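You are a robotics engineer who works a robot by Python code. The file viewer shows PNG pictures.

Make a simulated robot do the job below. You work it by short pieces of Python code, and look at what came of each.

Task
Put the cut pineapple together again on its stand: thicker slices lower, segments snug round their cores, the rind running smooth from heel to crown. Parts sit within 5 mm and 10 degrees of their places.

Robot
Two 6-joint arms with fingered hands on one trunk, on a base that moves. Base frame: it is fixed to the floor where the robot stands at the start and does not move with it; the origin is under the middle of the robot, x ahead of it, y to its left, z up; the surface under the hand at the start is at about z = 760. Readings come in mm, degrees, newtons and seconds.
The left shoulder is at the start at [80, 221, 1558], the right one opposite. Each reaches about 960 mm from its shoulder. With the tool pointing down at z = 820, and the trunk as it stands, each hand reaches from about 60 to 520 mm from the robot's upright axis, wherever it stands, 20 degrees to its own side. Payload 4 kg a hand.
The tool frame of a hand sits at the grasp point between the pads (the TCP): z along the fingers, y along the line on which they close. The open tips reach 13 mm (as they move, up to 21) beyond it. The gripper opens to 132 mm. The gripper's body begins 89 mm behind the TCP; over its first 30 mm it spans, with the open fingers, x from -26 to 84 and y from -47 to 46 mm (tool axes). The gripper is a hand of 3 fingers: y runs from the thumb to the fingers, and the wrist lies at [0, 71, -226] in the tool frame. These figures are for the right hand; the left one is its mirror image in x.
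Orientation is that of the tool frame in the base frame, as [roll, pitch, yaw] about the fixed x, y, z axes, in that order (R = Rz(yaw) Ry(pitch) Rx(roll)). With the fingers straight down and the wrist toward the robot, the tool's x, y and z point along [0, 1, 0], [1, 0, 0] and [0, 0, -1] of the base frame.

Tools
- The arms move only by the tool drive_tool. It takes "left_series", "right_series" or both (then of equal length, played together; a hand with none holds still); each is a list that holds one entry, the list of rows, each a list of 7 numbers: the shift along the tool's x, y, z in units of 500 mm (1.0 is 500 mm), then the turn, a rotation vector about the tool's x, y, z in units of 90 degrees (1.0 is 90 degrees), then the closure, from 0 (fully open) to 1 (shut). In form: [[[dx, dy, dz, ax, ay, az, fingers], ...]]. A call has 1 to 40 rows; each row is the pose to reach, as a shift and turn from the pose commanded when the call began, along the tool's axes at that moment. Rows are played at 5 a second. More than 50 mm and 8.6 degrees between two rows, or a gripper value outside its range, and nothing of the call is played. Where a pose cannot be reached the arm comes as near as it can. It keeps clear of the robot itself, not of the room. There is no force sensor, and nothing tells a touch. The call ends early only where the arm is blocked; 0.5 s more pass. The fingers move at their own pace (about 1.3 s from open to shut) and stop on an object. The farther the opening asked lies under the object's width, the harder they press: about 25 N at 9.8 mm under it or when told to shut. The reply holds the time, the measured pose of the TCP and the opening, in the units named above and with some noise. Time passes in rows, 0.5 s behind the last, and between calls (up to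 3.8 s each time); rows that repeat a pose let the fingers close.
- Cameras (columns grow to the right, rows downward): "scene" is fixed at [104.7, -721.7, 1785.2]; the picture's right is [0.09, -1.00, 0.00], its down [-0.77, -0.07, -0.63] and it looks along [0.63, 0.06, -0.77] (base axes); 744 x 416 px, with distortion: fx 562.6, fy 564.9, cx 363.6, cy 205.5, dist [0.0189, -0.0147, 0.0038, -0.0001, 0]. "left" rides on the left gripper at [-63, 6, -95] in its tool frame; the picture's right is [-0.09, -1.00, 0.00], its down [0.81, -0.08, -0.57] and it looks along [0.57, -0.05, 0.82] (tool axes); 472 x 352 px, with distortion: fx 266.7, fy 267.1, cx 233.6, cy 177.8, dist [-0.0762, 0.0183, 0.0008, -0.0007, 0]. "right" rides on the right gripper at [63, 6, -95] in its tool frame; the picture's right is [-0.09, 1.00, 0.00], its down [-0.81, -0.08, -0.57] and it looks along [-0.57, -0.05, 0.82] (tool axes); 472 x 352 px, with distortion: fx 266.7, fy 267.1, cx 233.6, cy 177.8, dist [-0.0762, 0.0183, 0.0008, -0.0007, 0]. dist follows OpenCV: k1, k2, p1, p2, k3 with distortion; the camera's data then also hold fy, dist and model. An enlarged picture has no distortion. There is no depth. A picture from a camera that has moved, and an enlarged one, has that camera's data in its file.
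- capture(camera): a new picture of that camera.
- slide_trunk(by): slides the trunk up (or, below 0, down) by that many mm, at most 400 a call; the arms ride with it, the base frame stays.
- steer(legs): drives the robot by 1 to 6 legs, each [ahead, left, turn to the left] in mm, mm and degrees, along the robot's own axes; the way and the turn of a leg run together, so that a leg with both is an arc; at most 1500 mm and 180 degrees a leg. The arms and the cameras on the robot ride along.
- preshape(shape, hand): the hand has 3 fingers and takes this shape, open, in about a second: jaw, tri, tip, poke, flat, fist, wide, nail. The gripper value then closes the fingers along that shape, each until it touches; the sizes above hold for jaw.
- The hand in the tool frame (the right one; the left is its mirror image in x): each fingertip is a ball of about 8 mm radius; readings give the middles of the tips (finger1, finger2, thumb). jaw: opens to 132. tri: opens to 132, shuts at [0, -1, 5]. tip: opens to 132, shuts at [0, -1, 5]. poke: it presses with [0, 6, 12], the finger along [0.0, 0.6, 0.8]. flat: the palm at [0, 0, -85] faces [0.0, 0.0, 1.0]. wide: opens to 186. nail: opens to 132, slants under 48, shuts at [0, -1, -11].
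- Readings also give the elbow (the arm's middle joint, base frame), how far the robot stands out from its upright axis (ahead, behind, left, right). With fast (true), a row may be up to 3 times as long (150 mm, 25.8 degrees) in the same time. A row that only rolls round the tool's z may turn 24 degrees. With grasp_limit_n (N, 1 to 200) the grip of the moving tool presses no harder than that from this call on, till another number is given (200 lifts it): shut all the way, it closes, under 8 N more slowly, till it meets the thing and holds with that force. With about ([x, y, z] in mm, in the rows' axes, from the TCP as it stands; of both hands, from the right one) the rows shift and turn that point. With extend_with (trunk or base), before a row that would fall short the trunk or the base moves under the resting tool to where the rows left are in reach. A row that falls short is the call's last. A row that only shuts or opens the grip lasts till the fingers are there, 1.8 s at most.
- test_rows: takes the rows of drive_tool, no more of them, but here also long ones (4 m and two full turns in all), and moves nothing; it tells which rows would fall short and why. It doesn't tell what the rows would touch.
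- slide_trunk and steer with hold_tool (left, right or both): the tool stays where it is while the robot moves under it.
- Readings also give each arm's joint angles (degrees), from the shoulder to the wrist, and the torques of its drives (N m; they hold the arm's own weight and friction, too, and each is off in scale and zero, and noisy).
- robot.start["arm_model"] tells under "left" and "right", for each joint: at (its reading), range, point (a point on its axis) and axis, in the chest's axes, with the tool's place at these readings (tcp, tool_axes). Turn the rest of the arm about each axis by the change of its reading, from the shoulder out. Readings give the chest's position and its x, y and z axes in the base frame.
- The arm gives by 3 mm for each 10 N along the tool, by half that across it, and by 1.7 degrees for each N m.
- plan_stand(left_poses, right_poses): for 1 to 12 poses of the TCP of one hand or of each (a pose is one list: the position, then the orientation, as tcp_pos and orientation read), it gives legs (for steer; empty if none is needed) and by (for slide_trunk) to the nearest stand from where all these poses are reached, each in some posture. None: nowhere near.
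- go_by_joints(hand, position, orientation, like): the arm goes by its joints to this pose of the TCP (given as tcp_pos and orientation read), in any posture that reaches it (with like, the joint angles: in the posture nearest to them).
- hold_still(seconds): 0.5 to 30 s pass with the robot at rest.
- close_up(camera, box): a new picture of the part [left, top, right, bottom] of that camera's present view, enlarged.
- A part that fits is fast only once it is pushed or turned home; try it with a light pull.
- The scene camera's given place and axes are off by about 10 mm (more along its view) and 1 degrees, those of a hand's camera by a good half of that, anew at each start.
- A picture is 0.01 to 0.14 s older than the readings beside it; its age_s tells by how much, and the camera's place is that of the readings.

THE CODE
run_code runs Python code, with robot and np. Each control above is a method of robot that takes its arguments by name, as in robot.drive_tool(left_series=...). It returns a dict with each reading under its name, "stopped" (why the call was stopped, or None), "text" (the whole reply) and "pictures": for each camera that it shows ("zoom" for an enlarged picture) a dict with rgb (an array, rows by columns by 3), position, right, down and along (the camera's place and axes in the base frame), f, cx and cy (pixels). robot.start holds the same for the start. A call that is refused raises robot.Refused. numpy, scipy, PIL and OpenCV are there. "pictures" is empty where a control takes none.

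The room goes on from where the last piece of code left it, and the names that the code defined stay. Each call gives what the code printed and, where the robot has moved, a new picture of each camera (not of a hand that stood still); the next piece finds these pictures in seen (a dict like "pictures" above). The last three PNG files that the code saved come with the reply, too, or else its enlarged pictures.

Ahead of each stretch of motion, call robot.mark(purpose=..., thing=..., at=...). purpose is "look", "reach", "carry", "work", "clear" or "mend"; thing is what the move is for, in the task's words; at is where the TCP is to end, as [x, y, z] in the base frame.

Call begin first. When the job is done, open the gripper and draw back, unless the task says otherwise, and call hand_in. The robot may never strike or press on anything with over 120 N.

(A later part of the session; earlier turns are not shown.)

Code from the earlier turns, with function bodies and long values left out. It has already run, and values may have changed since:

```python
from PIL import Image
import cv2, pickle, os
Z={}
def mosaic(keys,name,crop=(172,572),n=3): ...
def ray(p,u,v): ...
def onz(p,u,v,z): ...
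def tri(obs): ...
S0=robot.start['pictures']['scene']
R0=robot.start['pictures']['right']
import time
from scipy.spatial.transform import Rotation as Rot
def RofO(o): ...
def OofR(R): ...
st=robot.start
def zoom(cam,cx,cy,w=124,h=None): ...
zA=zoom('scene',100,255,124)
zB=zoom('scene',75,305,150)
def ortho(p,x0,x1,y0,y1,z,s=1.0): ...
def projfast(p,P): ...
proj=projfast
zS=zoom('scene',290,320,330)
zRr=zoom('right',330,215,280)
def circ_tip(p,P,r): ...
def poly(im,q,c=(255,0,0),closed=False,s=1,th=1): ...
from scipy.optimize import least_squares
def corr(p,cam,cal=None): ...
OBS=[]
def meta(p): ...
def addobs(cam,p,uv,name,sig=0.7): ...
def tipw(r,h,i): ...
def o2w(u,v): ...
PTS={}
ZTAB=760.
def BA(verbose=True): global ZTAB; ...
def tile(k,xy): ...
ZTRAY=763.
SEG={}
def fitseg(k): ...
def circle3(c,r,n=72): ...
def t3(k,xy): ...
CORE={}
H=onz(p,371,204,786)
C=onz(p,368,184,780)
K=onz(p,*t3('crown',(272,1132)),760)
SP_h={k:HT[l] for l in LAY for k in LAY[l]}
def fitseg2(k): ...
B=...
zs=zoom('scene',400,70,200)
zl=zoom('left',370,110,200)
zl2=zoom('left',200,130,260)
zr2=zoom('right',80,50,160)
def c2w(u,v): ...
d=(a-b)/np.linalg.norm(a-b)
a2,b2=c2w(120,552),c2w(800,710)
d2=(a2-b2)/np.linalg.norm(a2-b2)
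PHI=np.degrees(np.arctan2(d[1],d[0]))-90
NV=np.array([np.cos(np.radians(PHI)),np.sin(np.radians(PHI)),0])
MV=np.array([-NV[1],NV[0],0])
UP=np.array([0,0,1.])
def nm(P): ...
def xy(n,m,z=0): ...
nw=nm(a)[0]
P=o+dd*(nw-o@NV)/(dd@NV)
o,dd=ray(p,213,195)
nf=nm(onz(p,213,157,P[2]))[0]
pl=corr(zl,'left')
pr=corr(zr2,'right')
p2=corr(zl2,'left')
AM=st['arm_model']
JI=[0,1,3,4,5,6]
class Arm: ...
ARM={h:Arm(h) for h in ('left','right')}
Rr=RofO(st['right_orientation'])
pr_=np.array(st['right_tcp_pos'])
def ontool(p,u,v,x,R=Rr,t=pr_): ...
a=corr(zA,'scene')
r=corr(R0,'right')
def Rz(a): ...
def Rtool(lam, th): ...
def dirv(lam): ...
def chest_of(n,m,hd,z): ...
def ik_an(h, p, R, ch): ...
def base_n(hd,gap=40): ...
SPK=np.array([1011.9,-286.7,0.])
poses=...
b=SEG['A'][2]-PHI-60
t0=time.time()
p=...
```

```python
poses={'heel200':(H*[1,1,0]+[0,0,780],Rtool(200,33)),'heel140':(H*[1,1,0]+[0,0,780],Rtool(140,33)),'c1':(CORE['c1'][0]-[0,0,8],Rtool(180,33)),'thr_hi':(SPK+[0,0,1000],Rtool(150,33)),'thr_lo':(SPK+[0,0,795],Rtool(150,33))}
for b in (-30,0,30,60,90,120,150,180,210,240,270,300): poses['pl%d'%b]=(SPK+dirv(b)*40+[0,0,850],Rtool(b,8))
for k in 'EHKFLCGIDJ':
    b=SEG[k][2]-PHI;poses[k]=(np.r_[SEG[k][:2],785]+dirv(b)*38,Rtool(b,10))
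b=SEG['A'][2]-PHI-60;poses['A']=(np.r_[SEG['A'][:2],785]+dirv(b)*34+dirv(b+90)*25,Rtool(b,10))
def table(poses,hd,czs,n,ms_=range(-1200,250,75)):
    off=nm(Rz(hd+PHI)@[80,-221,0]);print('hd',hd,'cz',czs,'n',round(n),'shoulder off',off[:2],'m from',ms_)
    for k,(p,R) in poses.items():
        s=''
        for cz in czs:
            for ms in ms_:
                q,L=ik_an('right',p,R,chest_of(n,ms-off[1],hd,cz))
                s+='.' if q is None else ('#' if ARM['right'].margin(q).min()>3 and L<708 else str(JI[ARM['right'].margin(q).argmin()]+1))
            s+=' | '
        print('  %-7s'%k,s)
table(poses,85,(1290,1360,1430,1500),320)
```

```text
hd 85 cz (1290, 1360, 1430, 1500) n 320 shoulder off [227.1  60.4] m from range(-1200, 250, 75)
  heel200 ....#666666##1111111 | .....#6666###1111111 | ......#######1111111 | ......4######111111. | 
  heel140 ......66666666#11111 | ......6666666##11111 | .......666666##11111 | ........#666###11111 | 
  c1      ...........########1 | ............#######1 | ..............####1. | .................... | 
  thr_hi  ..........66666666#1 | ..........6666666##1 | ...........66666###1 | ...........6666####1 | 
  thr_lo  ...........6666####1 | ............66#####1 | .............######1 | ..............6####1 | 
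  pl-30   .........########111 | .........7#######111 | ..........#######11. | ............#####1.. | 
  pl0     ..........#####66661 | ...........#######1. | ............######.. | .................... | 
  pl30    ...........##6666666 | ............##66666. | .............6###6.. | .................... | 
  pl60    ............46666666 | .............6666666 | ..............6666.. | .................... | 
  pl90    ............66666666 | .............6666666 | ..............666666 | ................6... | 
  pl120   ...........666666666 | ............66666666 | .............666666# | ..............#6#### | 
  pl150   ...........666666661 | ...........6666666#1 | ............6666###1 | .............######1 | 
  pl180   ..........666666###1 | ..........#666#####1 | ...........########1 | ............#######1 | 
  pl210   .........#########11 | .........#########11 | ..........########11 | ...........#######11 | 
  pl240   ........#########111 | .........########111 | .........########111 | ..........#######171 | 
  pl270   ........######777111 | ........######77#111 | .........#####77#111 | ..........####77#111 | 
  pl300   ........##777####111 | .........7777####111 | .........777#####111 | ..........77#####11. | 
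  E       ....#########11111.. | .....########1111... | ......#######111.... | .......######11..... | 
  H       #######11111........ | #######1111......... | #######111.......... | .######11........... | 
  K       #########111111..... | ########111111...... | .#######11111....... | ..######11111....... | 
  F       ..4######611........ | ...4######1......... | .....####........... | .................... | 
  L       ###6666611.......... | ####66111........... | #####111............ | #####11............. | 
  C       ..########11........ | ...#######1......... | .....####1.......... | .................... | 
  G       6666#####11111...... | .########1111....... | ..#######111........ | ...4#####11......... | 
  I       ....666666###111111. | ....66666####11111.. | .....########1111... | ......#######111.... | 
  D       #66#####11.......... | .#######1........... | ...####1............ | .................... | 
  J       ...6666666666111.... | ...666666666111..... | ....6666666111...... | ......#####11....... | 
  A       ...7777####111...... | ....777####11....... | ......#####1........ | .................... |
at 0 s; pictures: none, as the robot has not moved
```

```python
RD=dict(robot.start);LOG=[]
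def upd(r):
    global RD
    if 'right_tcp_pos' in r: RD=r;LOG.append({k:v for k,v in r.items() if k!='pictures'})
    return r
def cur(): return np.array(RD['right_tcp_pos'],float),RofO(RD['right_orientation'])
def curq(): return np.array(RD['right_joint angles'],float)[JI]
def curch():
    R=np.array(RD['chest axes'],float).T;U,_,V=np.linalg.svd(R);return np.array(RD['chest position'],float),U@V
def Rof(lam,th,ph=0): return Rtool(lam,th)@Rot.from_euler('x',ph,degrees=True).as_matrix()
def angs(R,near=None):
    x=R[:,0];lam=np.degrees(np.arctan2(x[1],x[0]))-PHI;th=-np.degrees(np.arcsin(x[2]));E=Rtool(lam,th).T@R
    if near is not None: lam=near+(lam-near+180)%360-180
    return lam,th,np.degrees(np.arctan2(E[2,1],E[1,1]))
def lamnear():
    q=curq();ch=curch();hd=np.degrees(np.arctan2(ch[1][1,0],ch[1][0,0]))-PHI
    return hd-q[0]+90+J7S*q[5]
J7S=1
MAXW=132.;GC=0.
def W(p,lam,th,w=None,v=45,r=0,ph=0): return dict(p=np.array(p,float),a=np.array([lam,th,ph],float),w=w,v=v,r=r)
def mkpath(wps,start=None,acc=14,wmax=8.2,g0=None):
    if start is None:
        p,R=cur();start=np.r_[p,angs(R,lamnear())]
    g=GC if g0 is None else g0
    S=[np.r_[start,g,wps[0]['v']]]
    for w in wps:
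        if w['w'] is not None: g=1-w['w']/MAXW
        S.append(np.r_[w['p'],w['a'],g,w['v']])
    S=np.array(S);D=[S[0].copy()];prev=S[0]
    def seg(a,b,v,c=None):
        t=np.linspace(0,1,121)[1:,None]
        X=a+(b-a)*t if c is None else (1-t)**2*a+2*t*(1-t)*c+t*t*b
        X[:,7]=v if np.isscalar(v) else v[0]+(v[1]-v[0])*t[:,0];D.extend(X)
    for i in range(1,len(S)):
        r=wps[i-1]['r']
        if r>0 and i<len(S)-1:
            fa=min(.5 if i>1 else .95,r/max(np.linalg.norm(S[i,:3]-S[i-1,:3]),1e-6));fb=min(.5 if i<len(S)-2 else .95,r/max(np.linalg.norm(S[i+1,:3]-S[i,:3]),1e-6))
            a=S[i]+(S[i-1]-S[i])*fa;b=S[i]+(S[i+1]-S[i])*fb
            seg(prev,a,S[i,7]);seg(a,b,(S[i,7],S[i+1,7]),S[i]);prev=b
        else: seg(prev,S[i],S[i,7]);prev=S[i]
    D=np.array(D);dp=np.linalg.norm(np.diff(D[:,:3],axis=0),axis=1)
    Rs=Rot.from_matrix([Rof(*a) for a in D[:,3:6]]);da=np.degrees((Rs[:-1].inv()*Rs[1:]).magnitude())
    ds=np.maximum(np.maximum(dp,da*48/wmax),np.abs(np.diff(D[:,6]))*100)+1e-9
    v=np.minimum(48,D[:,7]*np.r_[1,ds/np.maximum(dp,1e-9)].clip(1,48));v[0]=min(v[0],3);v[-1]=min(v[-1],2)
    for i in range(1,len(v)): v[i]=min(v[i],np.sqrt(v[i-1]**2+2*acc*ds[i-1]))
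    for i in range(len(v)-2,-1,-1): v[i]=min(v[i],np.sqrt(v[i+1]**2+2*acc*ds[i]))
    T=np.r_[0,np.cumsum(2*ds/(v[1:]+v[:-1]))];N=int(np.ceil(T[-1]));tt=np.linspace(0,T[-1],N+1)[1:]
    return np.stack([np.interp(tt,T,D[:,j]) for j in range(7)],1)
def torows(X,p0,R0_):
    rows=[];last=np.zeros(3)
    for s in X:
        rv=Rot.from_matrix(R0_.T@Rof(*s[3:6])).as_rotvec();n=np.linalg.norm(rv)
        if n>1e-6:
            alt=rv*(1-2*np.pi/n)
            if np.linalg.norm(alt-last)<np.linalg.norm(rv-last): rv=alt
        last=rv;rows.append([round(float(a),6) for a in np.r_[R0_.T@(s[:3]-p0)/500,rv/(np.pi/2),np.clip(s[6],0,1)]])
    return rows
def chk(X,ch=None,q=None,show=True):
    A=ARM['right'];ch=ch or curch();q=curq() if q is None else q;Q=[];E=[];Ls=[];EL=[]
    for s in X:
        q,e=A.ik(ch[1].T@(s[:3]-ch[0]),ch[1].T@Rof(*s[3:6]),q);Q.append(q);E.append(e);P=A.fk(q,True)[2];Ls.append(np.linalg.norm(P[4]-P[1]));EL.append(nm(ch[0]+ch[1]@P[4]))
    Q=np.array(Q);M=np.array([A.margin(q) for q in Q]);EL=np.array(EL)
    if show: print('rows',len(X),'margins',M.min(0).round(0),'at',M.argmin(0),'maxerr %.1f'%max(E),'Lmax %.0f'%max(Ls),'minJ6 %.0f'%np.abs(Q[:,4]).min(),'maxstep %.0f'%(np.abs(np.diff(Q,axis=0)).max() if len(Q)>1 else 0),'wrist nmax %.0f'%EL[:,0].max(),'qend',Q[-1].round(0))
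    return Q,M,np.array(E)
def state():
    p,R=cur();print('t',RD['clock'],'tcp',p,'nm',nm(p)[:2],'ang',np.array(angs(R,lamnear())),'w',RD['right_gripper_width'],'q',curq().round(0),'chest',nm(RD['chest position']),'stopped',RD['stopped'])
def play(X,**kw):
    global GC
    p,R=cur();ref=(p,R)
    for i in range(0,len(X),40):
        Y=X[i:i+40];r=upd(robot.drive_tool(right_series=[torows(Y,*ref)],**kw));GC=float(Y[-1,6]);ref=(Y[-1,:3],Rof(*Y[-1,3:6]))
        if r['stopped']: print('STOPPED',r['text'][:600]);break
    state();print('  off target',cur()[0]-X[-1,:3]);return r
def go(wps,dry=False,**kw):
    X=mkpath(wps);Q,M,E=chk(X)
    if dry: return X
    assert E.max()<4,'not reachable'
    return play(X,**kw)
# sign of J7 for yaw
A=ARM['right'];q=A.at.copy();q[5]+=20;print(angs(A.fk(q)[1]),angs(A.fk(A.at)[1]))
HEEL=PTS['heel'].copy()
poses={}
for l in (150,165,180,195):
    poses['heel%d'%l]=(HEEL-[0,0,4],Rtool(l,28));poses['heelup%d'%l]=(HEEL+[0,0,60],Rtool(l,28));poses['hi%d'%l]=(SPK+[0,0,1000],Rtool(l,28));poses['lo%d'%l]=(SPK+[0,0,798],Rtool(l,28));poses['c2_%d'%l]=(CORE['c2'][0]-[0,0,8],Rtool(l,28));poses['c1_%d'%l]=(CORE['c1'][0]-[0,0,8],Rtool(l,28))
table(dict(sorted(poses.items())),85,(1400,1450,1500,1558),315,range(-400,151,50))
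```

```text
(np.float64(87.4213573072823), np.float64(12.66483286480904), np.float64(-2.094564007948275)) (np.float64(103.07679290182475), np.float64(0.0572947632084899), np.float64(-0.33804117675914114))
hd 85 cz (1400, 1450, 1500, 1558) n 315 shoulder off [227.1  60.4] m from range(-400, 151, 50)
  c1_150  ............ | ............ | ............ | ............ | 
  c1_165  ......4###1. | ............ | ............ | ............ | 
  c1_180  ....4####### | ............ | ............ | ............ | 
  c1_195  ...########1 | .....41##1.. | ............ | ............ | 
  c2_150  66666#####11 | 6666######11 | ##########11 | .#########11 | 
  c2_165  666######111 | 66#######111 | #########111 | 6########111 | 
  c2_180  6########111 | #########111 | #########111 | #########111 | 
  c2_195  ########1111 | ########1111 | ########1111 | ########1111 | 
  heel150 666###111111 | 66####111111 | 6#####111111 | ######111111 | 
  heel165 66###1111111 | 6####1111111 | #####1111111 | #####1111111 | 
  heel180 6###11111111 | ####11111111 | ####11111111 | ####11111111 | 
  heel195 ####11111111 | ####11111111 | ####11111111 | ####11111111 | 
  heelup150 666###111111 | 666###111111 | 66####111111 | 6#####111111 | 
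  heelup165 666##1111111 | 66###1111111 | 6####1111111 | #####1111111 | 
  heelup180 6###11111111 | 6###11111111 | ####11111111 | ####11111111 | 
  heelup195 ####11111111 | ####11111111 | ####11111111 | ####11111111 | 
  hi150   6666666666## | 66666666#### | 6666666##### | .6666####### | 
  hi165   6666666##### | 666666###### | 6666######## | 6########### | 
  hi180   6666######## | ############ | ############ | ############ | 
  hi195   ###########1 | ###########1 | ###########1 | ###########1 | 
  lo150   ..########## | ...6######## | .....6###### | ............ | 
  lo165   .########### | ..6######### | ....######## | .......4###1 | 
  lo180   6########### | .4########## | ...######### | .....4###### | 
  lo195   ###########1 | 4##########1 | ..#########1 | ....4######1 |
at 0 s; pictures: none, as the robot has not moved
```

```python
J7S=-1
def basepose():
    c,R=curch();o=c-R[:,2]*c[2]/R[2,2]
    return o[:2],np.degrees(np.arctan2(R[1,0],R[0,0]))
def leg_to(n,m,hd):
    o,h=basepose();t=hd+PHI-h;d=xy(n,m)-np.r_[o,0];d=Rz(-h-t/2)@d/np.sinc(np.radians(t/2)/np.pi)
    return [round(float(d[0]),1),round(float(d[1]),1),round(float(t),2)]
lg=leg_to(312,-310,85);print(basepose(),lg)
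robot.mark(purpose='reach',thing='heel of the pineapple',at=[float(x) for x in HEEL])
r=upd(robot.steer(legs=[lg]));print(r['text']);state();print(nm(basepose()[0]),basepose()[1]-PHI)
```

```text
(array([-0.1, -0.4]), np.float64(9.28188056951115e-05)) [-31.3, -468.7, 71.92]
clock: 4.1
left_tcp_pos: [508.8, 118.7, 984.2]
left_orientation: [-179.8, -0.2, 160.5]
left_gripper_width: 132.0
left_shape: jaw
left_fingertips: [[-11.9, 73.6, 5.0], [11.7, 73.9, 4.3], [-0.1, -74.3, 3.6]]
left_joint angles: [-30.0, 53.6, 0.0, 16.3, 19.3, -105.0, 29.1]
left_joint torques: [-1.65, 21.1, 0.55, 8.42, 0.05, -0.85, 0.58]
left_elbow: [295.7, -17.7, 1364.5]
right_tcp_pos: [640.4, 114.5, 942.6]
right_orientation: [-179.8, 0.0, 160.5]
right_gripper_width: 131.9
right_shape: jaw
right_fingertips: [[11.6, 74.2, 4.5], [-12.0, 73.5, 5.2], [0.5, -74.7, 4.0]]
right_joint angles: [0.0, 38.9, 0.0, 37.1, 0.0, -115.9, 0.0]
right_joint torques: [-0.81, 16.4, -1.26, 5.13, 0.16, -0.67, 0.2]
right_elbow: [553.5, -126.2, 1291.7]
trunk travel left (down, up): [-811.0, 29.0]
robot x, y, heading: [233.3, -375.1, 70.6]
stands out: [727.0, 290.0, 317.0, 295.0]
chest position: [236.0, -372.1, 1557.8]
chest axes: [[0.3331, 0.9429, -0.0037], [-0.9429, 0.3331, 0.0014], [0.0025, 0.003, 1.0]]
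cut short: leg 1
t 4.1 tcp [640.4 114.5 942.6] nm [597.9 256.4] ang [173.6   0.    0.2] w 131.9 q [   0.   39.   37.    0. -116.    0.] chest [ 314.1 -309.1 1557.8] stopped None
[ 311.3 -314.5] 83.620229635448
at 4 s; pictures: scene, right, left
```

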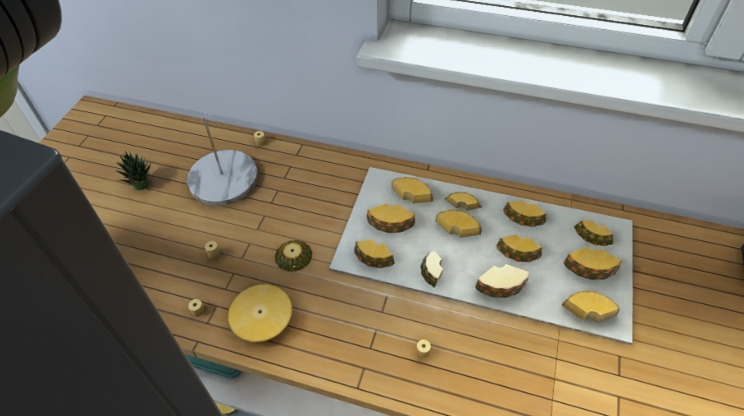

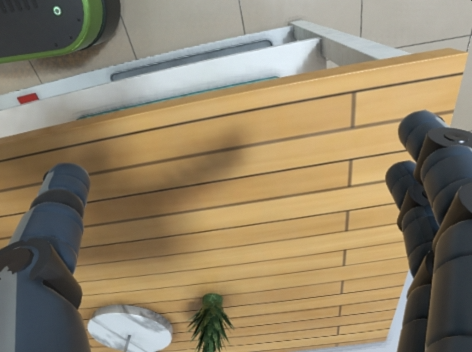

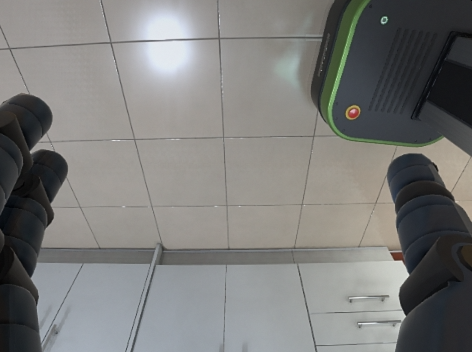

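```python
R1=seen['right'];S1=seen['scene']
pr=corr(R1,'right')
for z_ in (150,200,250): print('base side',z_,[nm(onz(pr,u,v,z_))[:2] for u,v in [(5,62),(60,54),(95,45)]])
print('edge',[nm(onz(pr,u,v,760))[:2] for u,v in [(5,138),(230,91),(460,52)]])
SZ=[zoom('scene',x,y,186) for x,y in [(130,130),(280,150),(200,215),(330,225),(260,300),(400,300),(330,370),(480,370),(560,360),(640,300),(450,180),(600,220)]]
def orthoT(p,n0,n1,m0,m1,z,s):
    N,M=np.meshgrid(np.arange(n1,n0,-1/s),np.arange(m1,m0,-1/s),indexing='ij')
    P=N[...,None]*NV+M[...,None]*MV+z*UP
    q=proj(p,P.reshape(-1,3)).reshape(N.shape+(2,)).astype(np.float32);h,w=p['rgb'].shape[:2]
    return cv2.remap(p['rgb'],q[...,0],q[...,1],cv2.INTER_CUBIC,borderValue=0),(q[...,0]>2)&(q[...,0]<w-3)&(q[...,1]>2)&(q[...,1]<h-3)
im,_=orthoT(corr(S1,'scene'),600,1260,-1100,500,760,1)
for z in SZ:
    a,mk=orthoT(corr(z,'scene'),600,1260,-1100,500,760,1);im[mk]=a[mk]
Image.fromarray(im).save('c.png')
zst=zoom('right',170,305,130);Image.fromarray(zst['rgb']).save('a.png')
```

```text
base side 150 [array([ 537.2, -493.7]), array([ 558.3, -299.4]), array([ 560.2, -176.5])]
base side 200 [array([ 537.3, -450.6]), array([ 557.3, -267.3]), array([ 559.1, -151.4])]
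base side 250 [array([ 537.5, -407.5]), array([ 556.3, -235.3]), array([ 558. , -126.3])]
edge [array([613.4, -24.6]), array([616.5, 246.6]), array([619.4, 476.5])]
at 4 s; pictures: c.png, a.png
```

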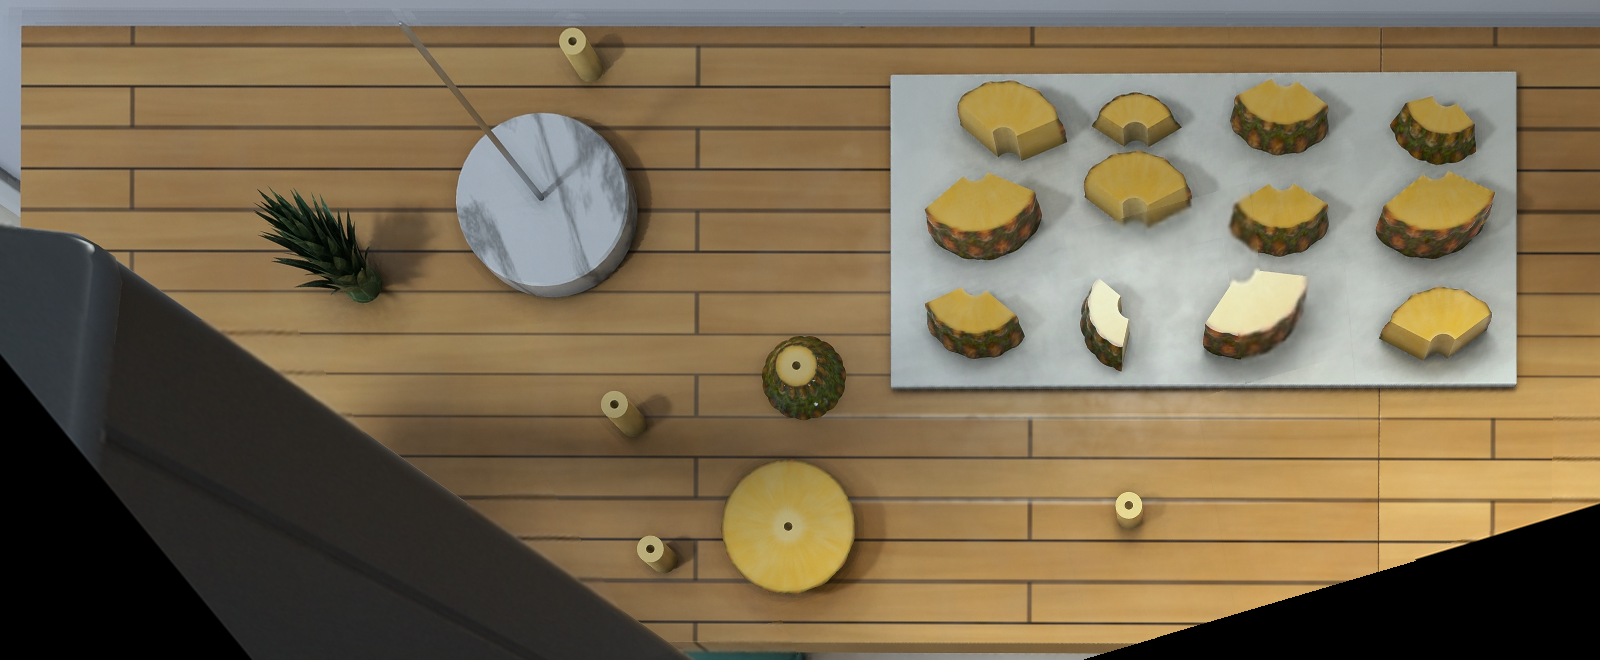

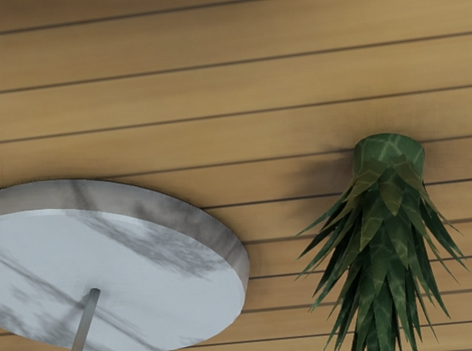

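```python
from scipy.ndimage import gaussian_filter1d as g1
JUN={}
for ci,(m,par) in enumerate([(367,1),(-196.5,0),(-530,1),(-993.5,1)]):
    for k in range(15):
        JUN['Tj%d_%d'%(ci,k)]=(637+41.2*k,m,+1 if (k%2==par) else -1)
JUN={k:(n,m,-s) for k,(n,m,s) in JUN.items()}
def dip(prof,s,c0,rng):
    p=g1(prof,0.5*s);bg=g1(np.maximum(p,np.median(p)),4*s);d=(bg-p)/bg
    lo,hi=int(c0-rng*s),int(c0+rng*s);i=lo+np.argmax(d[lo:hi]);w=np.arange(max(i-int(3*s),0),min(i+int(3*s)+1,len(d)));ww=np.clip(d[w]-0.4*d[i],0,None)
    return (ww@w)/max(ww.sum(),1e-9),d[i]
def findjun(p,name,rng=6,s=3):
    n,m,sd=JUN[name]
    if name in PTS: n,m=nm(PTS[name])[:2]
    a,mk=orthoT(p,n-22,n+22,m-22,m+22,ZTAB,s)
    if mk[int(6*s):-int(6*s),int(6*s):-int(6*s)].mean()<1: return None
    c=a[int(8*s):-int(8*s),int(8*s):-int(8*s)].astype(float);
    if (c[...,0]/(c[...,2]+5)>1.25).mean()<0.9 or np.median(c[...,1]/(c[...,0]+1))>0.84: return None
    g=a.astype(float).mean(2)+1;C=22*s
    r1=[dip(g[:,int(C+x0*s):int(C+x1*s)].mean(1),s,C,rng) for x0,x1 in ((-14,-6),(6,14))]
    r2=[dip(g[int(C-sd*y0*s-2*s):int(C-sd*y0*s+2*s)].mean(0),s,C,rng) for y0 in (9,13)]
    if min(x[1] for x in r1+r2)<0.10 or abs(r1[0][0]-r1[1][0])>0.8*s or abs(r2[0][0]-r2[1][0])>0.5*s: return None
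    return xy(n+22-(r1[0][0]+r1[1][0])/2/s,m+22-(r2[0][0]+r2[1][0])/2/s,ZTAB)
def autoobs(cam,pics,maxd=520,rng=6,skip=()):
    got={}
    for p in pics:
        pc=corr(p,cam)
        for name in JUN:
            if name in got or name in skip: continue
            P=xy(*JUN[name][:2],760);d=np.linalg.norm(P-pc['position'])
            if cam!='scene' and (d>maxd or (pc['position'][2]-760)/d<0.3): continue
            q=proj(pc,P)[0]
            if not(0<q[0]<p['rgb'].shape[1] and 0<q[1]<p['rgb'].shape[0]): continue
            X=findjun(pc,name,rng)
            if X is not None:
                addobs(cam,p,proj(pc,X)[0],name,0.6 if cam=='scene' else 0.4+d/600);got[name]=nm(X)[:2].round(1).tolist()
    return got
print(findjun(corr(SZ[4],'scene'),'Tj1_2'),JUN['Tj1_2'])
```

```text
[ 658.2 -352.6  760.2] (719.4, -196.5, -1)
at 4 s; pictures: none, as the robot has not moved
```

```python
def tiles(cam='right',nx=3,ny=2,w=190):
    return [zoom(cam,x,y,w) for y in np.linspace(w*.373,352-w*.373,ny+1) for x in np.linspace(w/2,472-w/2,nx)]
print(autoobs('scene',SZ+[zS,S0]).keys())
print(autoobs('right',[zRr,R0]).keys())
T1=tiles();print(autoobs('right',T1))
addobs('right',zst,(95,291),'spike_foot',1.0);addobs('scene',Z['stand'],t3('stand',(689,1030)),'spike_foot',0.6);addobs('scene',Z['spike'],t3('spike',(1113,911)),'spike_tip',0.6)
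OBS.pop()
BA()
for k in ('c3','heel','cap','c4','spike_foot'): print(k,PTS[k])
def polar(p,C,r0,r1,a0=0,a1=360,sa=4,sr=8,z=None):
    Rr_,Aa=np.meshgrid(np.arange(r1,r0,-1/sr),np.radians(np.arange(a0,a1,1/sa)+PHI),indexing='ij')
    P=np.array(C)+np.stack([Rr_*np.cos(Aa),Rr_*np.sin(Aa),0*Aa],-1)
    q=proj(p,P.reshape(-1,3)).reshape(Aa.shape+(2,)).astype(np.float32);return cv2.remap(p['rgb'],q[...,0],q[...,1],cv2.INTER_CUBIC)
def cyl(p,C,rf,z0,z1,a0,a1,sa=4,sz=4):
    Zz,Aa=np.meshgrid(np.arange(z1,z0,-1/sz),np.radians(np.arange(a0,a1,1/sa)+PHI),indexing='ij');Rr_=rf(Zz)
    P=np.array(C)+np.stack([Rr_*np.cos(Aa),Rr_*np.sin(Aa),Zz],-1)
    q=proj(p,P.reshape(-1,3)).reshape(Aa.shape+(2,)).astype(np.float32);return cv2.remap(p['rgb'],q[...,0],q[...,1],cv2.INTER_CUBIC)
p=corr(Z['heel'],'scene');Hc=onz(p,371,204,PTS['heel'][2]);a=polar(p,Hc,58,70)
for x in range(0,360,24): cv2.line(a,(x*4,80),(x*4,96),(255,0,0),1)
p=corr(Z['cap'],'scene');Cc=onz(p,368,184,PTS['cap'][2]);Cc[2]=ZTAB;b=polar(p,Cc,34,46)
for x in range(0,360,24): cv2.line(b,(x*4,0),(x*4,16),(255,0,0),1)
for k in SEG: x,_=fitseg2(k);SEG[k][:3]=x[:3]
row=[]
for k,rf in (('E',lambda z:65-z*0.04),('H',lambda z:65-z*0.04),('K',lambda z:65-z*0.04)):
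    be=SEG[k][2]-PHI;c=cyl(corr(Z[k],'scene'),np.r_[SEG[k][:2],ZTRAY],rf,-6,36,be-60,be+60);row.append(c[:168,:480])
row2=[]
for k,rf,h in (('G',lambda z:57.5-z*0.18,26),('C',lambda z:57.5-z*0.18,26),('D',lambda z:52.5-z*0.5,22)):
    be=SEG[k][2]-PHI;c=cyl(corr(Z[k],'scene'),np.r_[SEG[k][:2],ZTRAY],rf,-6,30,be-60,be+60);row2.append(c[:144,:480])
Image.fromarray(np.vstack([a[:,:1440],b[:,:1440],np.hstack(row),np.hstack(row2)])).save('c.png')
```

```text
dict_keys(['Tj0_9', 'Tj0_10', 'Tj0_11', 'Tj0_12', 'Tj0_13', 'Tj0_14', 'Tj1_10', 'Tj1_11', 'Tj1_12', 'Tj1_13', 'Tj1_14', 'Tj1_5', 'Tj1_6', 'Tj1_7', 'Tj1_8', 'Tj1_9', 'Tj1_0', 'Tj1_1', 'Tj1_2', 'Tj1_3', 'Tj1_4', 'Tj2_3', 'Tj2_4', 'Tj2_0', 'Tj2_1', 'Tj2_2', 'Tj3_3', 'Tj3_4', 'Tj3_5', 'Tj2_14', 'Tj3_14'])
dict_keys(['Tj1_0', 'Tj1_1', 'Tj1_3', 'Tj1_4'])
{'Tj0_0': [640.9, 372.1], 'Tj0_1': [681.9, 372.1], 'Tj0_2': [723.3, 371.8], 'Tj0_3': [764.4, 371.7], 'Tj0_4': [805.6, 371.4], 'Tj0_5': [845.6, 371.4], 'Tj0_6': [887.6, 371.0], 'Tj0_7': [927.5, 371.0], 'Tj0_8': [969.5, 370.7]}
scene [-1.02, -0.97, -10.38, -0.08, -0.06, 1.98] sd [6.94, 3.86, 6.09, 0.17, 0.37, 0.23]
right [-2.05, 0.27, 5.42, 0.7, 0.07, -0.21] sd [0.96, 0.56, 0.77, 0.13, 0.28, 0.17]
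left [1.32, 3.05, 15.46, -0.1, -0.0, -0.07] sd [1.65, 1.16, 0.83, 0.59, 0.57, 0.32]
ztab 760.0 +- 1.8 rms 0.31 worst [('scene', 'tip', 8, np.float64(1.7)), ('scene', 'tip', 6, np.float64(0.9)), ('scene', 'tip', 10, np.float64(0.7)), ('scene', 'T1a', 11, np.float64(0.7)), ('right', 'tip', 1, np.float64(0.6))]
c3 [ 645.4 -317.5  785.9]
heel [ 636.  -453.4  786.2]
cap [ 791.3 -495.3  779.6]
c4 [ 582.8 -781.3  781.9]
spike_foot [1007.8 -288.6  780.7]
at 4 s; pictures: c.png
```

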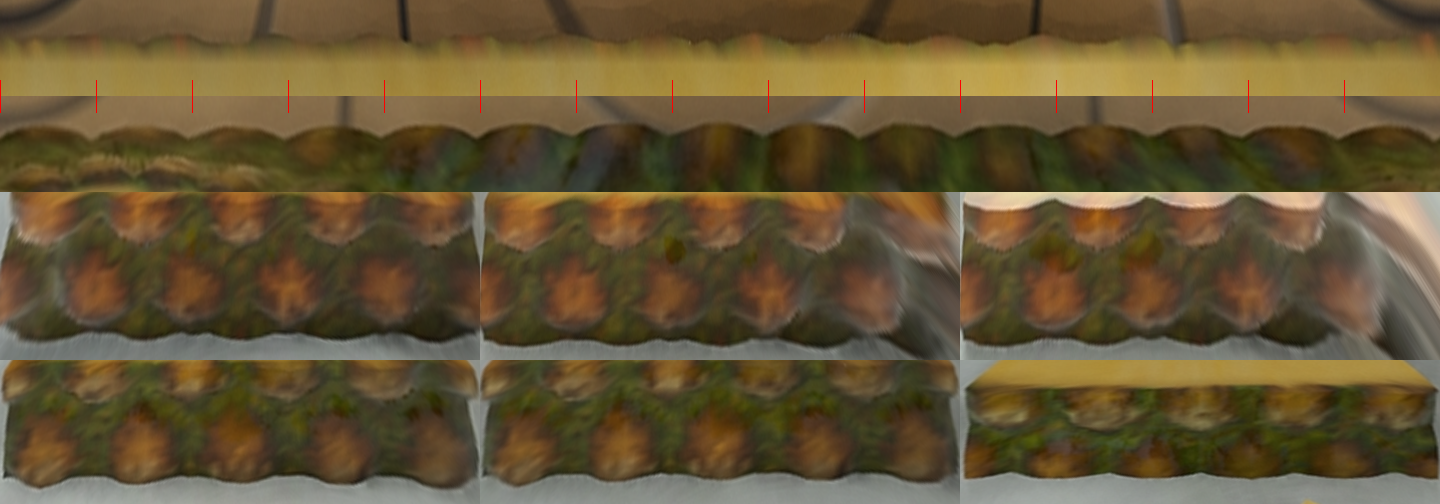

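```python
HEEL=PTS['heel'].copy()
robot.mark(purpose='reach',thing='heel of the pineapple',at=[float(x) for x in HEEL-[0,0,3]])
r=upd(robot.slide_trunk(by=-100));state()
r=upd(robot.preshape(shape='wide',hand='right'));MAXW=186.;GC=0.;state();print(RD['right_fingertips'])
wps=[W(xy(660,-20,895),174,14,r=120),W(HEEL+[0,0,62],174,28,w=160)]
X=go(wps,dry=True)
print(robot.test_rows(right_series=[torows(X,*cur())])['text'])
chk(mkpath([W(HEEL-[0,0,4],174,28)],start=X[-1,:6]),q=chk(X,show=False)[0][-1]);
```

```text
t 5.9 tcp [640.8 114.2 843.3] nm [598.3 256.2] ang [173.6  -0.    0.1] w 131.9 q [   0.   39.   37.    0. -116.    0.] chest [ 312.2 -310.5 1459.3] stopped None
t 6.8 tcp [640.1 114.5 842. ] nm [597.6 256.4] ang [173.6  -0.    0.1] w 185.5 q [   0.   39.   37.    0. -116.   -0.] chest [ 312.2 -310.  1459.3] stopped None
[[12.4, 101.6, -11.7], [-11.8, 102.5, -11.7], [0.0, -102.3, -13.4]]
rows 16 margins [ 51.  23.  26. 116.   0. 134.] at [15 15 12 15  0 15] maxerr 147.5 Lmax 701 minJ6 84 maxstep 14 wrist nmax 624 qend [ 56. -43. 120. -48. -84. -38.]
right hand would fall short: row 1, 2, 3, 4, 5, 6, 7, 8, 9, 10, 11, 12, 13, 14, 15, 16 (row 1: joint 5 at its end (1 is at the shoulder); short by 9.0 mm and 0.0 degrees; no clear posture reaches the last pose from here; it does with the base 71.0 mm ahead and 71.0 to the left; it does with the tool turned by [5.0, 14.0, 0.0] degrees about the base axes; with extend_with the robot looks for a place from which the rows are in reach)
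right fingertips at the last pose, as now bent (base frame): [[654.0, -353.0, 855.0], [674.0, -360.0, 866.0], [596.0, -550.0, 862.0]]
rows 5 margins [ 51.  23.  28. 115.  31. 134.] at [4 0 0 4 0 0] maxerr 0.1 Lmax 488 minJ6 78 maxstep 4 wrist nmax 624 qend [ 56. -39. 107. -49. -78. -31.]
at 7 s; pictures: scene, right, left
```

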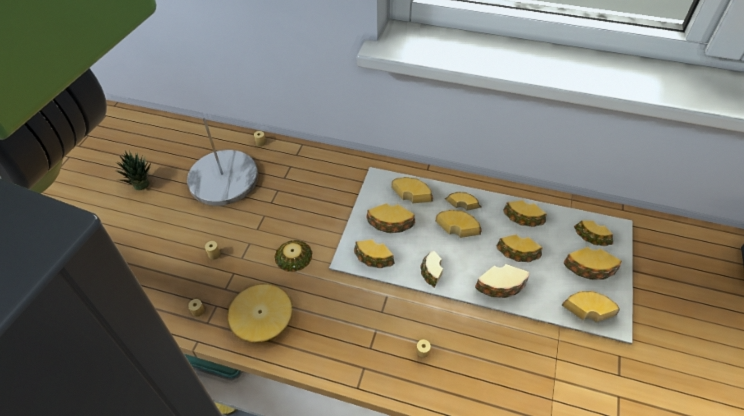

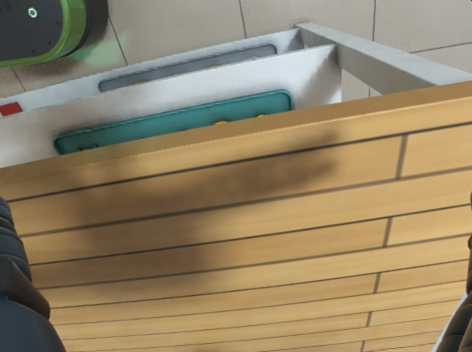

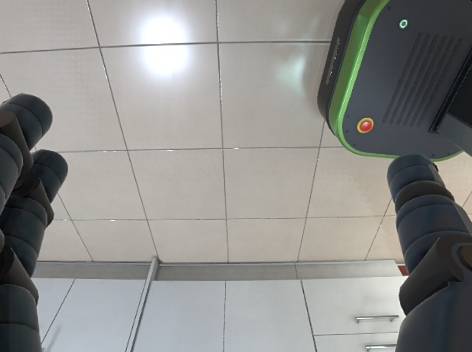

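```python
def fkw(q,ch=None):
    ch=ch or curch();p,R=ARM['right'].fk(q);return ch[0]+ch[1]@p,ch[1]@R
def jpath(q0,q1,n):
    X=[];l=lamnear()
    for t in np.linspace(0,1,n+1)[1:]:
        p,R=fkw(q0+(q1-q0)*t);a=angs(R,l);l=a[0];X.append(np.r_[p,a,GC])
    return np.array(X)
import re
t0=time.time()
for j1 in (0,30,56,75,90,103):
    for j4 in (75,110):
        q1=np.array([j1,10,j4,0,-70,0.]);Xa=jpath(curq(),q1,14);out=[]
        Xs=[];l=Xa[-1,3];j2s=np.arange(7,-62,-3)
        for j2 in j2s:
            p,R=fkw(np.array([j1,j2,j4,0,-70-0*(j2-10),0.]));a=angs(R,l);l=a[0];Xs.append(np.r_[p,a,GC])
        X=np.vstack([Xa,Xs])
        try:
            tx=robot.test_rows(right_series=[torows(X,*cur())])['text'];m=re.search(r'row (\d+): ([^;]*)',tx)
            print(j1,j4,(int(m.group(1)),j2s[max(int(m.group(1))-15,0)],m.group(2)) if m else tx[:60])
        except robot.Refused as e: print(j1,j4,'ref',e)
print(time.time()-t0)
```

```text
0 75 (9, np.int64(7), 'the arm would meet the other arm')
0 110 (11, np.int64(7), 'the arm would meet the other arm')
30 75 (25, np.int64(-23), "the arm would meet the robot's body")
30 110 (26, np.int64(-26), "the arm would meet the robot's body")
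56 75 (26, np.int64(-26), "the arm would meet the robot's body")
56 110 (26, np.int64(-26), "the arm would meet the robot's body")
75 75 (30, np.int64(-38), 'joint 1 at its end (1 is at the shoulder)')
75 110 (35, np.int64(-53), 'joint 1 at its end (1 is at the shoulder)')
90 75 (30, np.int64(-38), 'joint 1 at its end (1 is at the shoulder)')
90 110 (35, np.int64(-53), 'joint 1 at its end (1 is at the shoulder)')
103 75 (30, np.int64(-38), 'joint 1 at its end (1 is at the shoulder)')
103 110 (35, np.int64(-53), 'joint 1 at its end (1 is at the shoulder)')
10.508826494216919
at 7 s; pictures: scene
```

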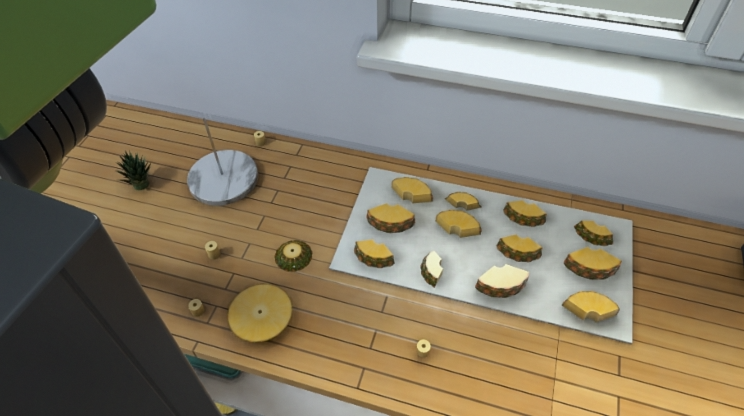

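```python
def timepar(D,acc=14,wmax=8.2,v0=3,v1=2):
    dp=np.linalg.norm(np.diff(D[:,:3],axis=0),axis=1)
    Rs=Rot.from_matrix([Rof(*a) for a in D[:,3:6]]);da=np.degrees((Rs[:-1].inv()*Rs[1:]).magnitude())
    ds=np.maximum(np.maximum(dp,da*48/wmax),np.abs(np.diff(D[:,6]))*100)+1e-9
    v=np.minimum(48,D[:,7]*np.r_[1,ds/np.maximum(dp,1e-9)].clip(1,48));v[0]=min(v[0],v0);v[-1]=min(v[-1],v1)
    for i in range(1,len(v)): v[i]=min(v[i],np.sqrt(v[i-1]**2+2*acc*ds[i-1]))
    for i in range(len(v)-2,-1,-1): v[i]=min(v[i],np.sqrt(v[i+1]**2+2*acc*ds[i]))
    T=np.r_[0,np.cumsum(2*ds/(v[1:]+v[:-1]))];N=int(np.ceil(T[-1]));tt=np.linspace(0,T[-1],N+1)[1:]
    return np.stack([np.interp(tt,T,D[:,j]) for j in range(7)],1)
def ikw(p,R,q0,ch=None):
    ch=ch or curch();return ARM['right'].ik(ch[1].T@(p-ch[0]),ch[1].T@R,q0,it=80)
def jbez(Qs,p_start,R_start,p_end,a_end,w_end=None,ch=None,l0=None,g0=None):
    # Bezier curve in joint space, pinned to the given start and end poses
    from math import comb
    n=len(Qs)-1;t=np.linspace(0,1,241);Q=sum(comb(n,i)*np.outer(t**i*(1-t)**(n-i),Qs[i]) for i in range(n+1))
    l=lamnear() if l0 is None else l0;D=[]
    for q in Q:
        p,R=fkw(q,ch);a=angs(R,l);l=a[0];D.append(np.r_[p,a])
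    D=np.array(D);e0=np.r_[p_start,angs(R_start,D[0,3])]-D[0];e1=np.r_[p_end,a_end]-D[-1]
    D+=np.outer(1-t,e0)+np.outer(t,e1);g0=GC if g0 is None else g0;g1_=g0 if w_end is None else 1-w_end/MAXW
    return np.c_[D,g0+(g1_-g0)*t,np.full(len(t),47)]
def elbowgap(q):
    e=ARM['right'].fk(q,True)[2][2];return max(e[0]-12,-195-e[1]) if e[0]<12 else e[0]-12
_chk=chk
def chk(X,ch=None,q=None,show=True):
    Q,M,E=_chk(X,ch,q,show)
    if show: print('   elbow gap min %.0f'%min(elbowgap(x) for x in Q),' lowest tcp z %.0f'%X[:,2].min())
    return Q,M,E
def shifted(dm,dn=0,dz=0):
    c,R=curch();return c+xy(dn,dm,dz),R
ch=shifted(100);p0,R0_=cur();p0=p0+xy(0,100)
for lam in (140,146,152):
    qe,e=ikw(HEEL+[0,0,62],Rof(lam,28),[90,-40,110,-40,-80,-30],ch);print(lam,qe,e,elbowgap(qe))
qe,e=ikw(HEEL+[0,0,62],Rof(146,28),[90,-40,110,-40,-80,-30],ch)
qm=np.array([70,5,95,-30,-100,-20.])
X=timepar(jbez([curq(),qm,qe],p0,R0_,HEEL+[0,0,62],[146,28,0],160,ch));Q,M,E=chk(X,ch)
for s in X: print(nm(s[:3]),s[3:6])
```

```text
140 [ 89.5 -35.2 117.4 -47.2 -88.4 -41.4] 8.412160688498979e-05 61.971573961881035
146 [ 91.8 -37.  118.2 -48.  -81.5 -46.2] 0.0003038450032040717 69.9371858326258
152 [ 95.2 -38.7 118.9 -48.4 -74.  -51.7] 0.001224893858729939 82.15875500901461
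rows 25 margins [ 15.  29.  29. 116.   1. 126.] at [24 24 24 24  0 24] maxerr 0.0 Lmax 708 minJ6 82 maxstep 5 wrist nmax 905 qend [ 92. -37. 118. -48. -82. -46.]
   elbow gap min 49  lowest tcp z 821
[607.3 355.8 841.1] [172.9   0.2  -0.4]
[629.5 353.7 839.1] [171.5   0.7  -1.6]
[664.7 347.9 836.1] [169.2   1.6  -3.5]
[708.2 336.3 832.8] [166.3   2.8  -5.8]
[750.5 319.8 829.9] [163.4   4.1  -8. ]
[790.8 298.7 827.4] [160.5   5.5 -10.1]
[828.4 273.1 825.4] [157.7   7.  -12. ]
[862.8 243.3 823.7] [154.9   8.6 -13.8]
[893.5 209.7 822.5] [152.1  10.3 -15.4]
[919.9 172.6 821.7] [149.4  12.1 -16.9]
[941.5 132.5 821.2] [146.9  13.9 -18.1]
[957.8  90.  821.1] [144.5  15.9 -19.1]
[968.4  45.7 821.4] [142.2  17.8 -19.8]
[972.8   0.4 822. ] [140.2  19.9 -20.2]
[970.7 -45.  823. ] [138.4  21.9 -20.2]
[962.1 -89.7 824.4] [137.1  23.9 -19.8]
[ 946.7 -132.5  826.2] [136.2  25.8 -18.9]
[ 924.8 -172.4  828.3] [135.9  27.5 -17.4]
[ 896.9 -208.2  830.9] [136.2  29.  -15.3]
[ 863.4 -238.9  833.9] [137.3  29.9 -12.5]
[ 825.5 -263.8  837.4] [139.1  30.3  -9.3]
[ 784.8 -282.2  841.4] [141.5  30.   -5.6]
[ 751.6 -292.1  844.9] [143.8  29.2  -2.6]
[ 730.5 -296.4  847.2] [145.4  28.4  -0.7]
[ 722.1 -297.7  848.2] [146.  28.   0.]
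at 7 s; pictures: none, as the robot has not moved
```

```python
def fkb(Q,ch):
    A=ARM['right'];N=len(Q);R=np.tile(np.eye(3),(N,1,1));t=np.zeros((N,3));P=[]
    for i in range(6):
        P.append(R@A.pt[i]+t);a=A.ax[i];K=np.array([[0,-a[2],a[1]],[a[2],0,-a[0]],[-a[1],a[0],0]]);th=np.radians(Q[:,i]-A.at[i])[:,None,None]
        Ri=np.eye(3)+np.sin(th)*K+(1-np.cos(th))*(K@K)
        t=t+np.einsum('nij,nj->ni',R,A.pt[i]-Ri@A.pt[i]);R=R@Ri
    return (R@A.tcp+t)@ch[1].T+ch[0],ch[1]@R@A.R,np.array(P)
def handsph(w):
    yt=w/2+8.3;ym=0.45*yt+25;yd=0.8*yt+9;S=[]
    for x,s in ((12,1),(-12,1),(0,-1)):
        S+=[[x,s*yt,4.5,8.5],[x,s*(yt+yd)/2,-7,8.5],[x,s*yd,-18,10],[x,s*(yd+ym)/2,-33,10],[x,s*ym,-49,12],[x,s*(ym+32)/2,-69,11]]
    S+=[[0,20,-112,28],[0,-20,-112,28],[0,0,-112,28],[-31,2,-108,13],[-31,2,-124,13],[67,6,-104,18],[44,6,-115,12],[0,10,-150,36],[0,26,-172,38],[0,48,-199,42],[0,71,-226,62]]
    return np.array(S,float)
OB={} # name: (x,y,r,ztop)
OB['spike']=(*SPK[:2],4,962);OB['stand']=(*SPK[:2],85,779);OB['crown']=(981,-87,54,875);OB['cap']=(*PTS['cap'][:2],42,780);OB['heel']=(*HEEL[:2],65,786)
for k in CORE: OB[k]=(*CORE[k][0][:2],13.5,CORE[k][0][2])
for k in SEG: OB[k]=(*(SEG[k][:2]+dirv(SEG[k][2]-PHI)[:2]*30),45,ZTRAY+SP_h[k])
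def dists(C,r,skip=()):
    n=C@NV;m=C@MV;z=C[...,2];o={}
    o['table']=np.hypot(np.maximum(620-n,0),np.maximum(z-763,0))+np.minimum(np.maximum(620-n,z-763),0)-r
    o['wall']=1235-n-r
    d=np.stack([1177-n,m+371,np.abs(z-1082)-13]);o['sill']=np.linalg.norm(np.maximum(d,0),axis=0)+np.minimum(d.max(0),0)-r
    for k,(x,y,rr,zt) in OB.items():
        if k in skip: continue
        a=np.hypot(C[...,0]-x,C[...,1]-y)-rr;b=z-zt;o[k]=np.hypot(np.maximum(a,0),np.maximum(b,0))+np.minimum(np.maximum(a,b),0)-r
    return o
def clear(X,skip=(),held=None,top=4):
    best={}
    for i,s in enumerate(X):
        S=handsph((1-s[6])*MAXW);S=S if held is None else np.vstack([S,held]);C=s[:3]+S[:,:3]@Rof(*s[3:6]).T
        for k,d in dists(C,S[:,3],skip).items():
            if k not in best or d.min()<best[k][0]: best[k]=(round(float(d.min())),i,int(d.argmin()))
    print('   clear',sorted(best.items(),key=lambda kv:kv[1][0])[:top])
from math import comb
def optpath(p0,R0_,q0,p1,a1,qseed,w0,w1,ch=None,up0=None,up1=None,clr=35,held=None,skip=(),tilt=None,l0=None,nfree=3,init=None):
    ch=ch or curch();A=ARM['right'];R1_=Rof(*a1)
    q0,_=ikw(p0,R0_,q0,ch);q1,e=ikw(p1,R1_,qseed,ch);assert e<1,('end unreachable',q1,e)
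    pre=[q0]+([ikw(p0+up0,R0_,q0,ch)[0]] if up0 is not None else []);post=([ikw(p1+up1,R1_,q1,ch)[0]] if up1 is not None else [])+[q1]
    n=len(pre)+len(post)+nfree-1;t=np.linspace(0,1,48);Bm=np.stack([comb(n,i)*t**i*(1-t)**(n-i) for i in range(n+1)],1)
    S=np.array([handsph(w0+(w1-w0)*u) if held is None else np.vstack([handsph(w0),held]) for u in t])
    def ev(Q):
        p,R,P=fkb(Q,ch);C=p[:,None]+np.einsum('nij,nkj->nki',R,S[:,:,:3]);return p,R,P,np.array([d.min(1) for d in dists(C,S[:,:,3],skip).values()])
    D0=ev(Bm@np.array(pre+[q0]*nfree+post))[3];c0,c1=D0[:,:1],D0[:,-1:]
    def f(x):
        Q=Bm@np.array(pre+list(x.reshape(nfree,6))+post);p,R,P,D=ev(Q)
        s0=np.linalg.norm(p-p[0],axis=1);s1=np.linalg.norm(p-p[-1],axis=1)
        need=np.minimum(clr,np.minimum(c0-1+0.35*s0,c1-1+0.35*s1))
        e=P[2];eg=np.maximum(e[:,0]-12,-195-e[:,1]);L=np.linalg.norm(P[4]-P[1],axis=1)
        mg=np.minimum(Q-A.rg[:,0],A.rg[:,1]-Q);mneed=np.minimum(4,np.minimum(mg[0]+t[:,None]*30,mg[-1]+(1-t[:,None])*30))
        r=[np.diff(p,axis=0).ravel()/48*3,np.diff(R,axis=0).ravel()*(57.3/8.2/1.41)*3,np.diff(Q,axis=0).ravel()/12*1.5,np.maximum(need-D,0).ravel()*0.6,np.maximum(mneed-mg,0).ravel()*3,np.maximum(8-eg,0),np.maximum(np.minimum(14,np.abs(Q[[0,-1],4]).min())+Q[:,4],0)]
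        if tilt is not None:
            u=R@(R0_.T@UP);r.append(np.maximum(np.degrees(np.arccos(np.clip(u[:,2],-1,1)))-tilt,0)*1.5);r.append(u[:,:2].ravel()*3)
        return np.concatenate(r)
    x0=np.array([pre[-1]+(post[0]-pre[-1])*(i+1)/(nfree+1) for i in range(nfree)]) if init is None else np.array(init,float)
    s=least_squares(f,x0.ravel(),max_nfev=120,x_scale=10)
    D=jbez(pre+list(s.x.reshape(nfree,6))+post,p0,R0_,p1,a1,w1,ch,l0,1-w0/MAXW)
    return D
def show(X,k=3):
    print('   '+' | '.join('%.0f,%.0f,%.0f %.0f/%.0f/%.0f'%(*nm(s[:3]),*s[3:6]) for s in X[::k]))
t0=time.time()
D=optpath(p0,R0_,curq(),HEEL+[0,0,62],[146,28,0],qe,186,160,ch,clr=45);X=timepar(D);chk(X,ch);clear(X);show(X,2);print(time.time()-t0)
```

```text
rows 21 margins [ 15.  29.  29. 116.   2. 125.] at [20 20 20 20  0 17] maxerr 0.1 Lmax 707 minJ6 82 maxstep 10 wrist nmax 761 qend [ 92. -37. 118. -48. -82. -46.]
   elbow gap min 8  lowest tcp z 842
   clear [('table', (45, 4, 12)), ('heel', (45, 15, 12)), ('c2', (45, 12, 12)), ('crown', (69, 11, 6))]
   607,359,842 174/1/-1 | 664,363,842 176/5/-8 | 740,318,846 176/11/-15 | 784,239,851 174/13/-17 | 807,152,856 170/14/-17 | 817,62,860 167/15/-16 | 815,-29,862 162/16/-13 | 804,-119,858 157/17/-10 | 778,-205,852 151/20/-5 | 741,-275,848 147/25/-1 | 722,-298,848 146/28/0
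1.8177881240844727
at 7 s; pictures: none, as the robot has not moved
```

```python
def dryok(X):
    ref=cur();tx=robot.test_rows(right_series=[torows(X[:40],*ref)])['text']
    ok='fall short' not in tx
    if not ok: print(tx[:500])
    return ok
def steer_to(n,m,hd=85):
    r=upd(robot.steer(legs=[leg_to(n,m,hd)]));o,h=basepose();print('base',nm(o),round(h-PHI,1),'t',r['clock'],r['stopped'],[l for l in r['text'].split('\n') if 'short' in l or 'bump' in l])
    return r
steer_to(315,-214)
D=optpath(*cur(),curq(),HEEL+[0,0,62],[146,28,0],qe,186,160,clr=45);X=timepar(D);Q,M,E=chk(X);clear(X)
if dryok(X): play(X)
```

```text
base [ 315.7 -216.1] 85.0 t 9.0 None []
rows 21 margins [ 12.  28.  29. 116.   2. 124.] at [20 20 17 20  0 17] maxerr 0.0 Lmax 707 minJ6 80 maxstep 11 wrist nmax 762 qend [ 95. -38. 118. -48. -80. -47.]
   elbow gap min 8  lowest tcp z 843
   clear [('table', (45, 4, 12)), ('heel', (45, 15, 12)), ('c2', (45, 12, 12)), ('crown', (70, 11, 6))]
t 14.4 tcp [ 634.9 -455.4  848.6] nm [ 721.5 -299.9] ang [146.2  27.8   0.1] w 159.6 q [ 98. -38. 119. -48. -78. -49.] chest [ 316.6 -213.5 1458.6] stopped None
  off target [-1.1 -2.   0.4]
at 14 s; pictures: scene, right, left
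```

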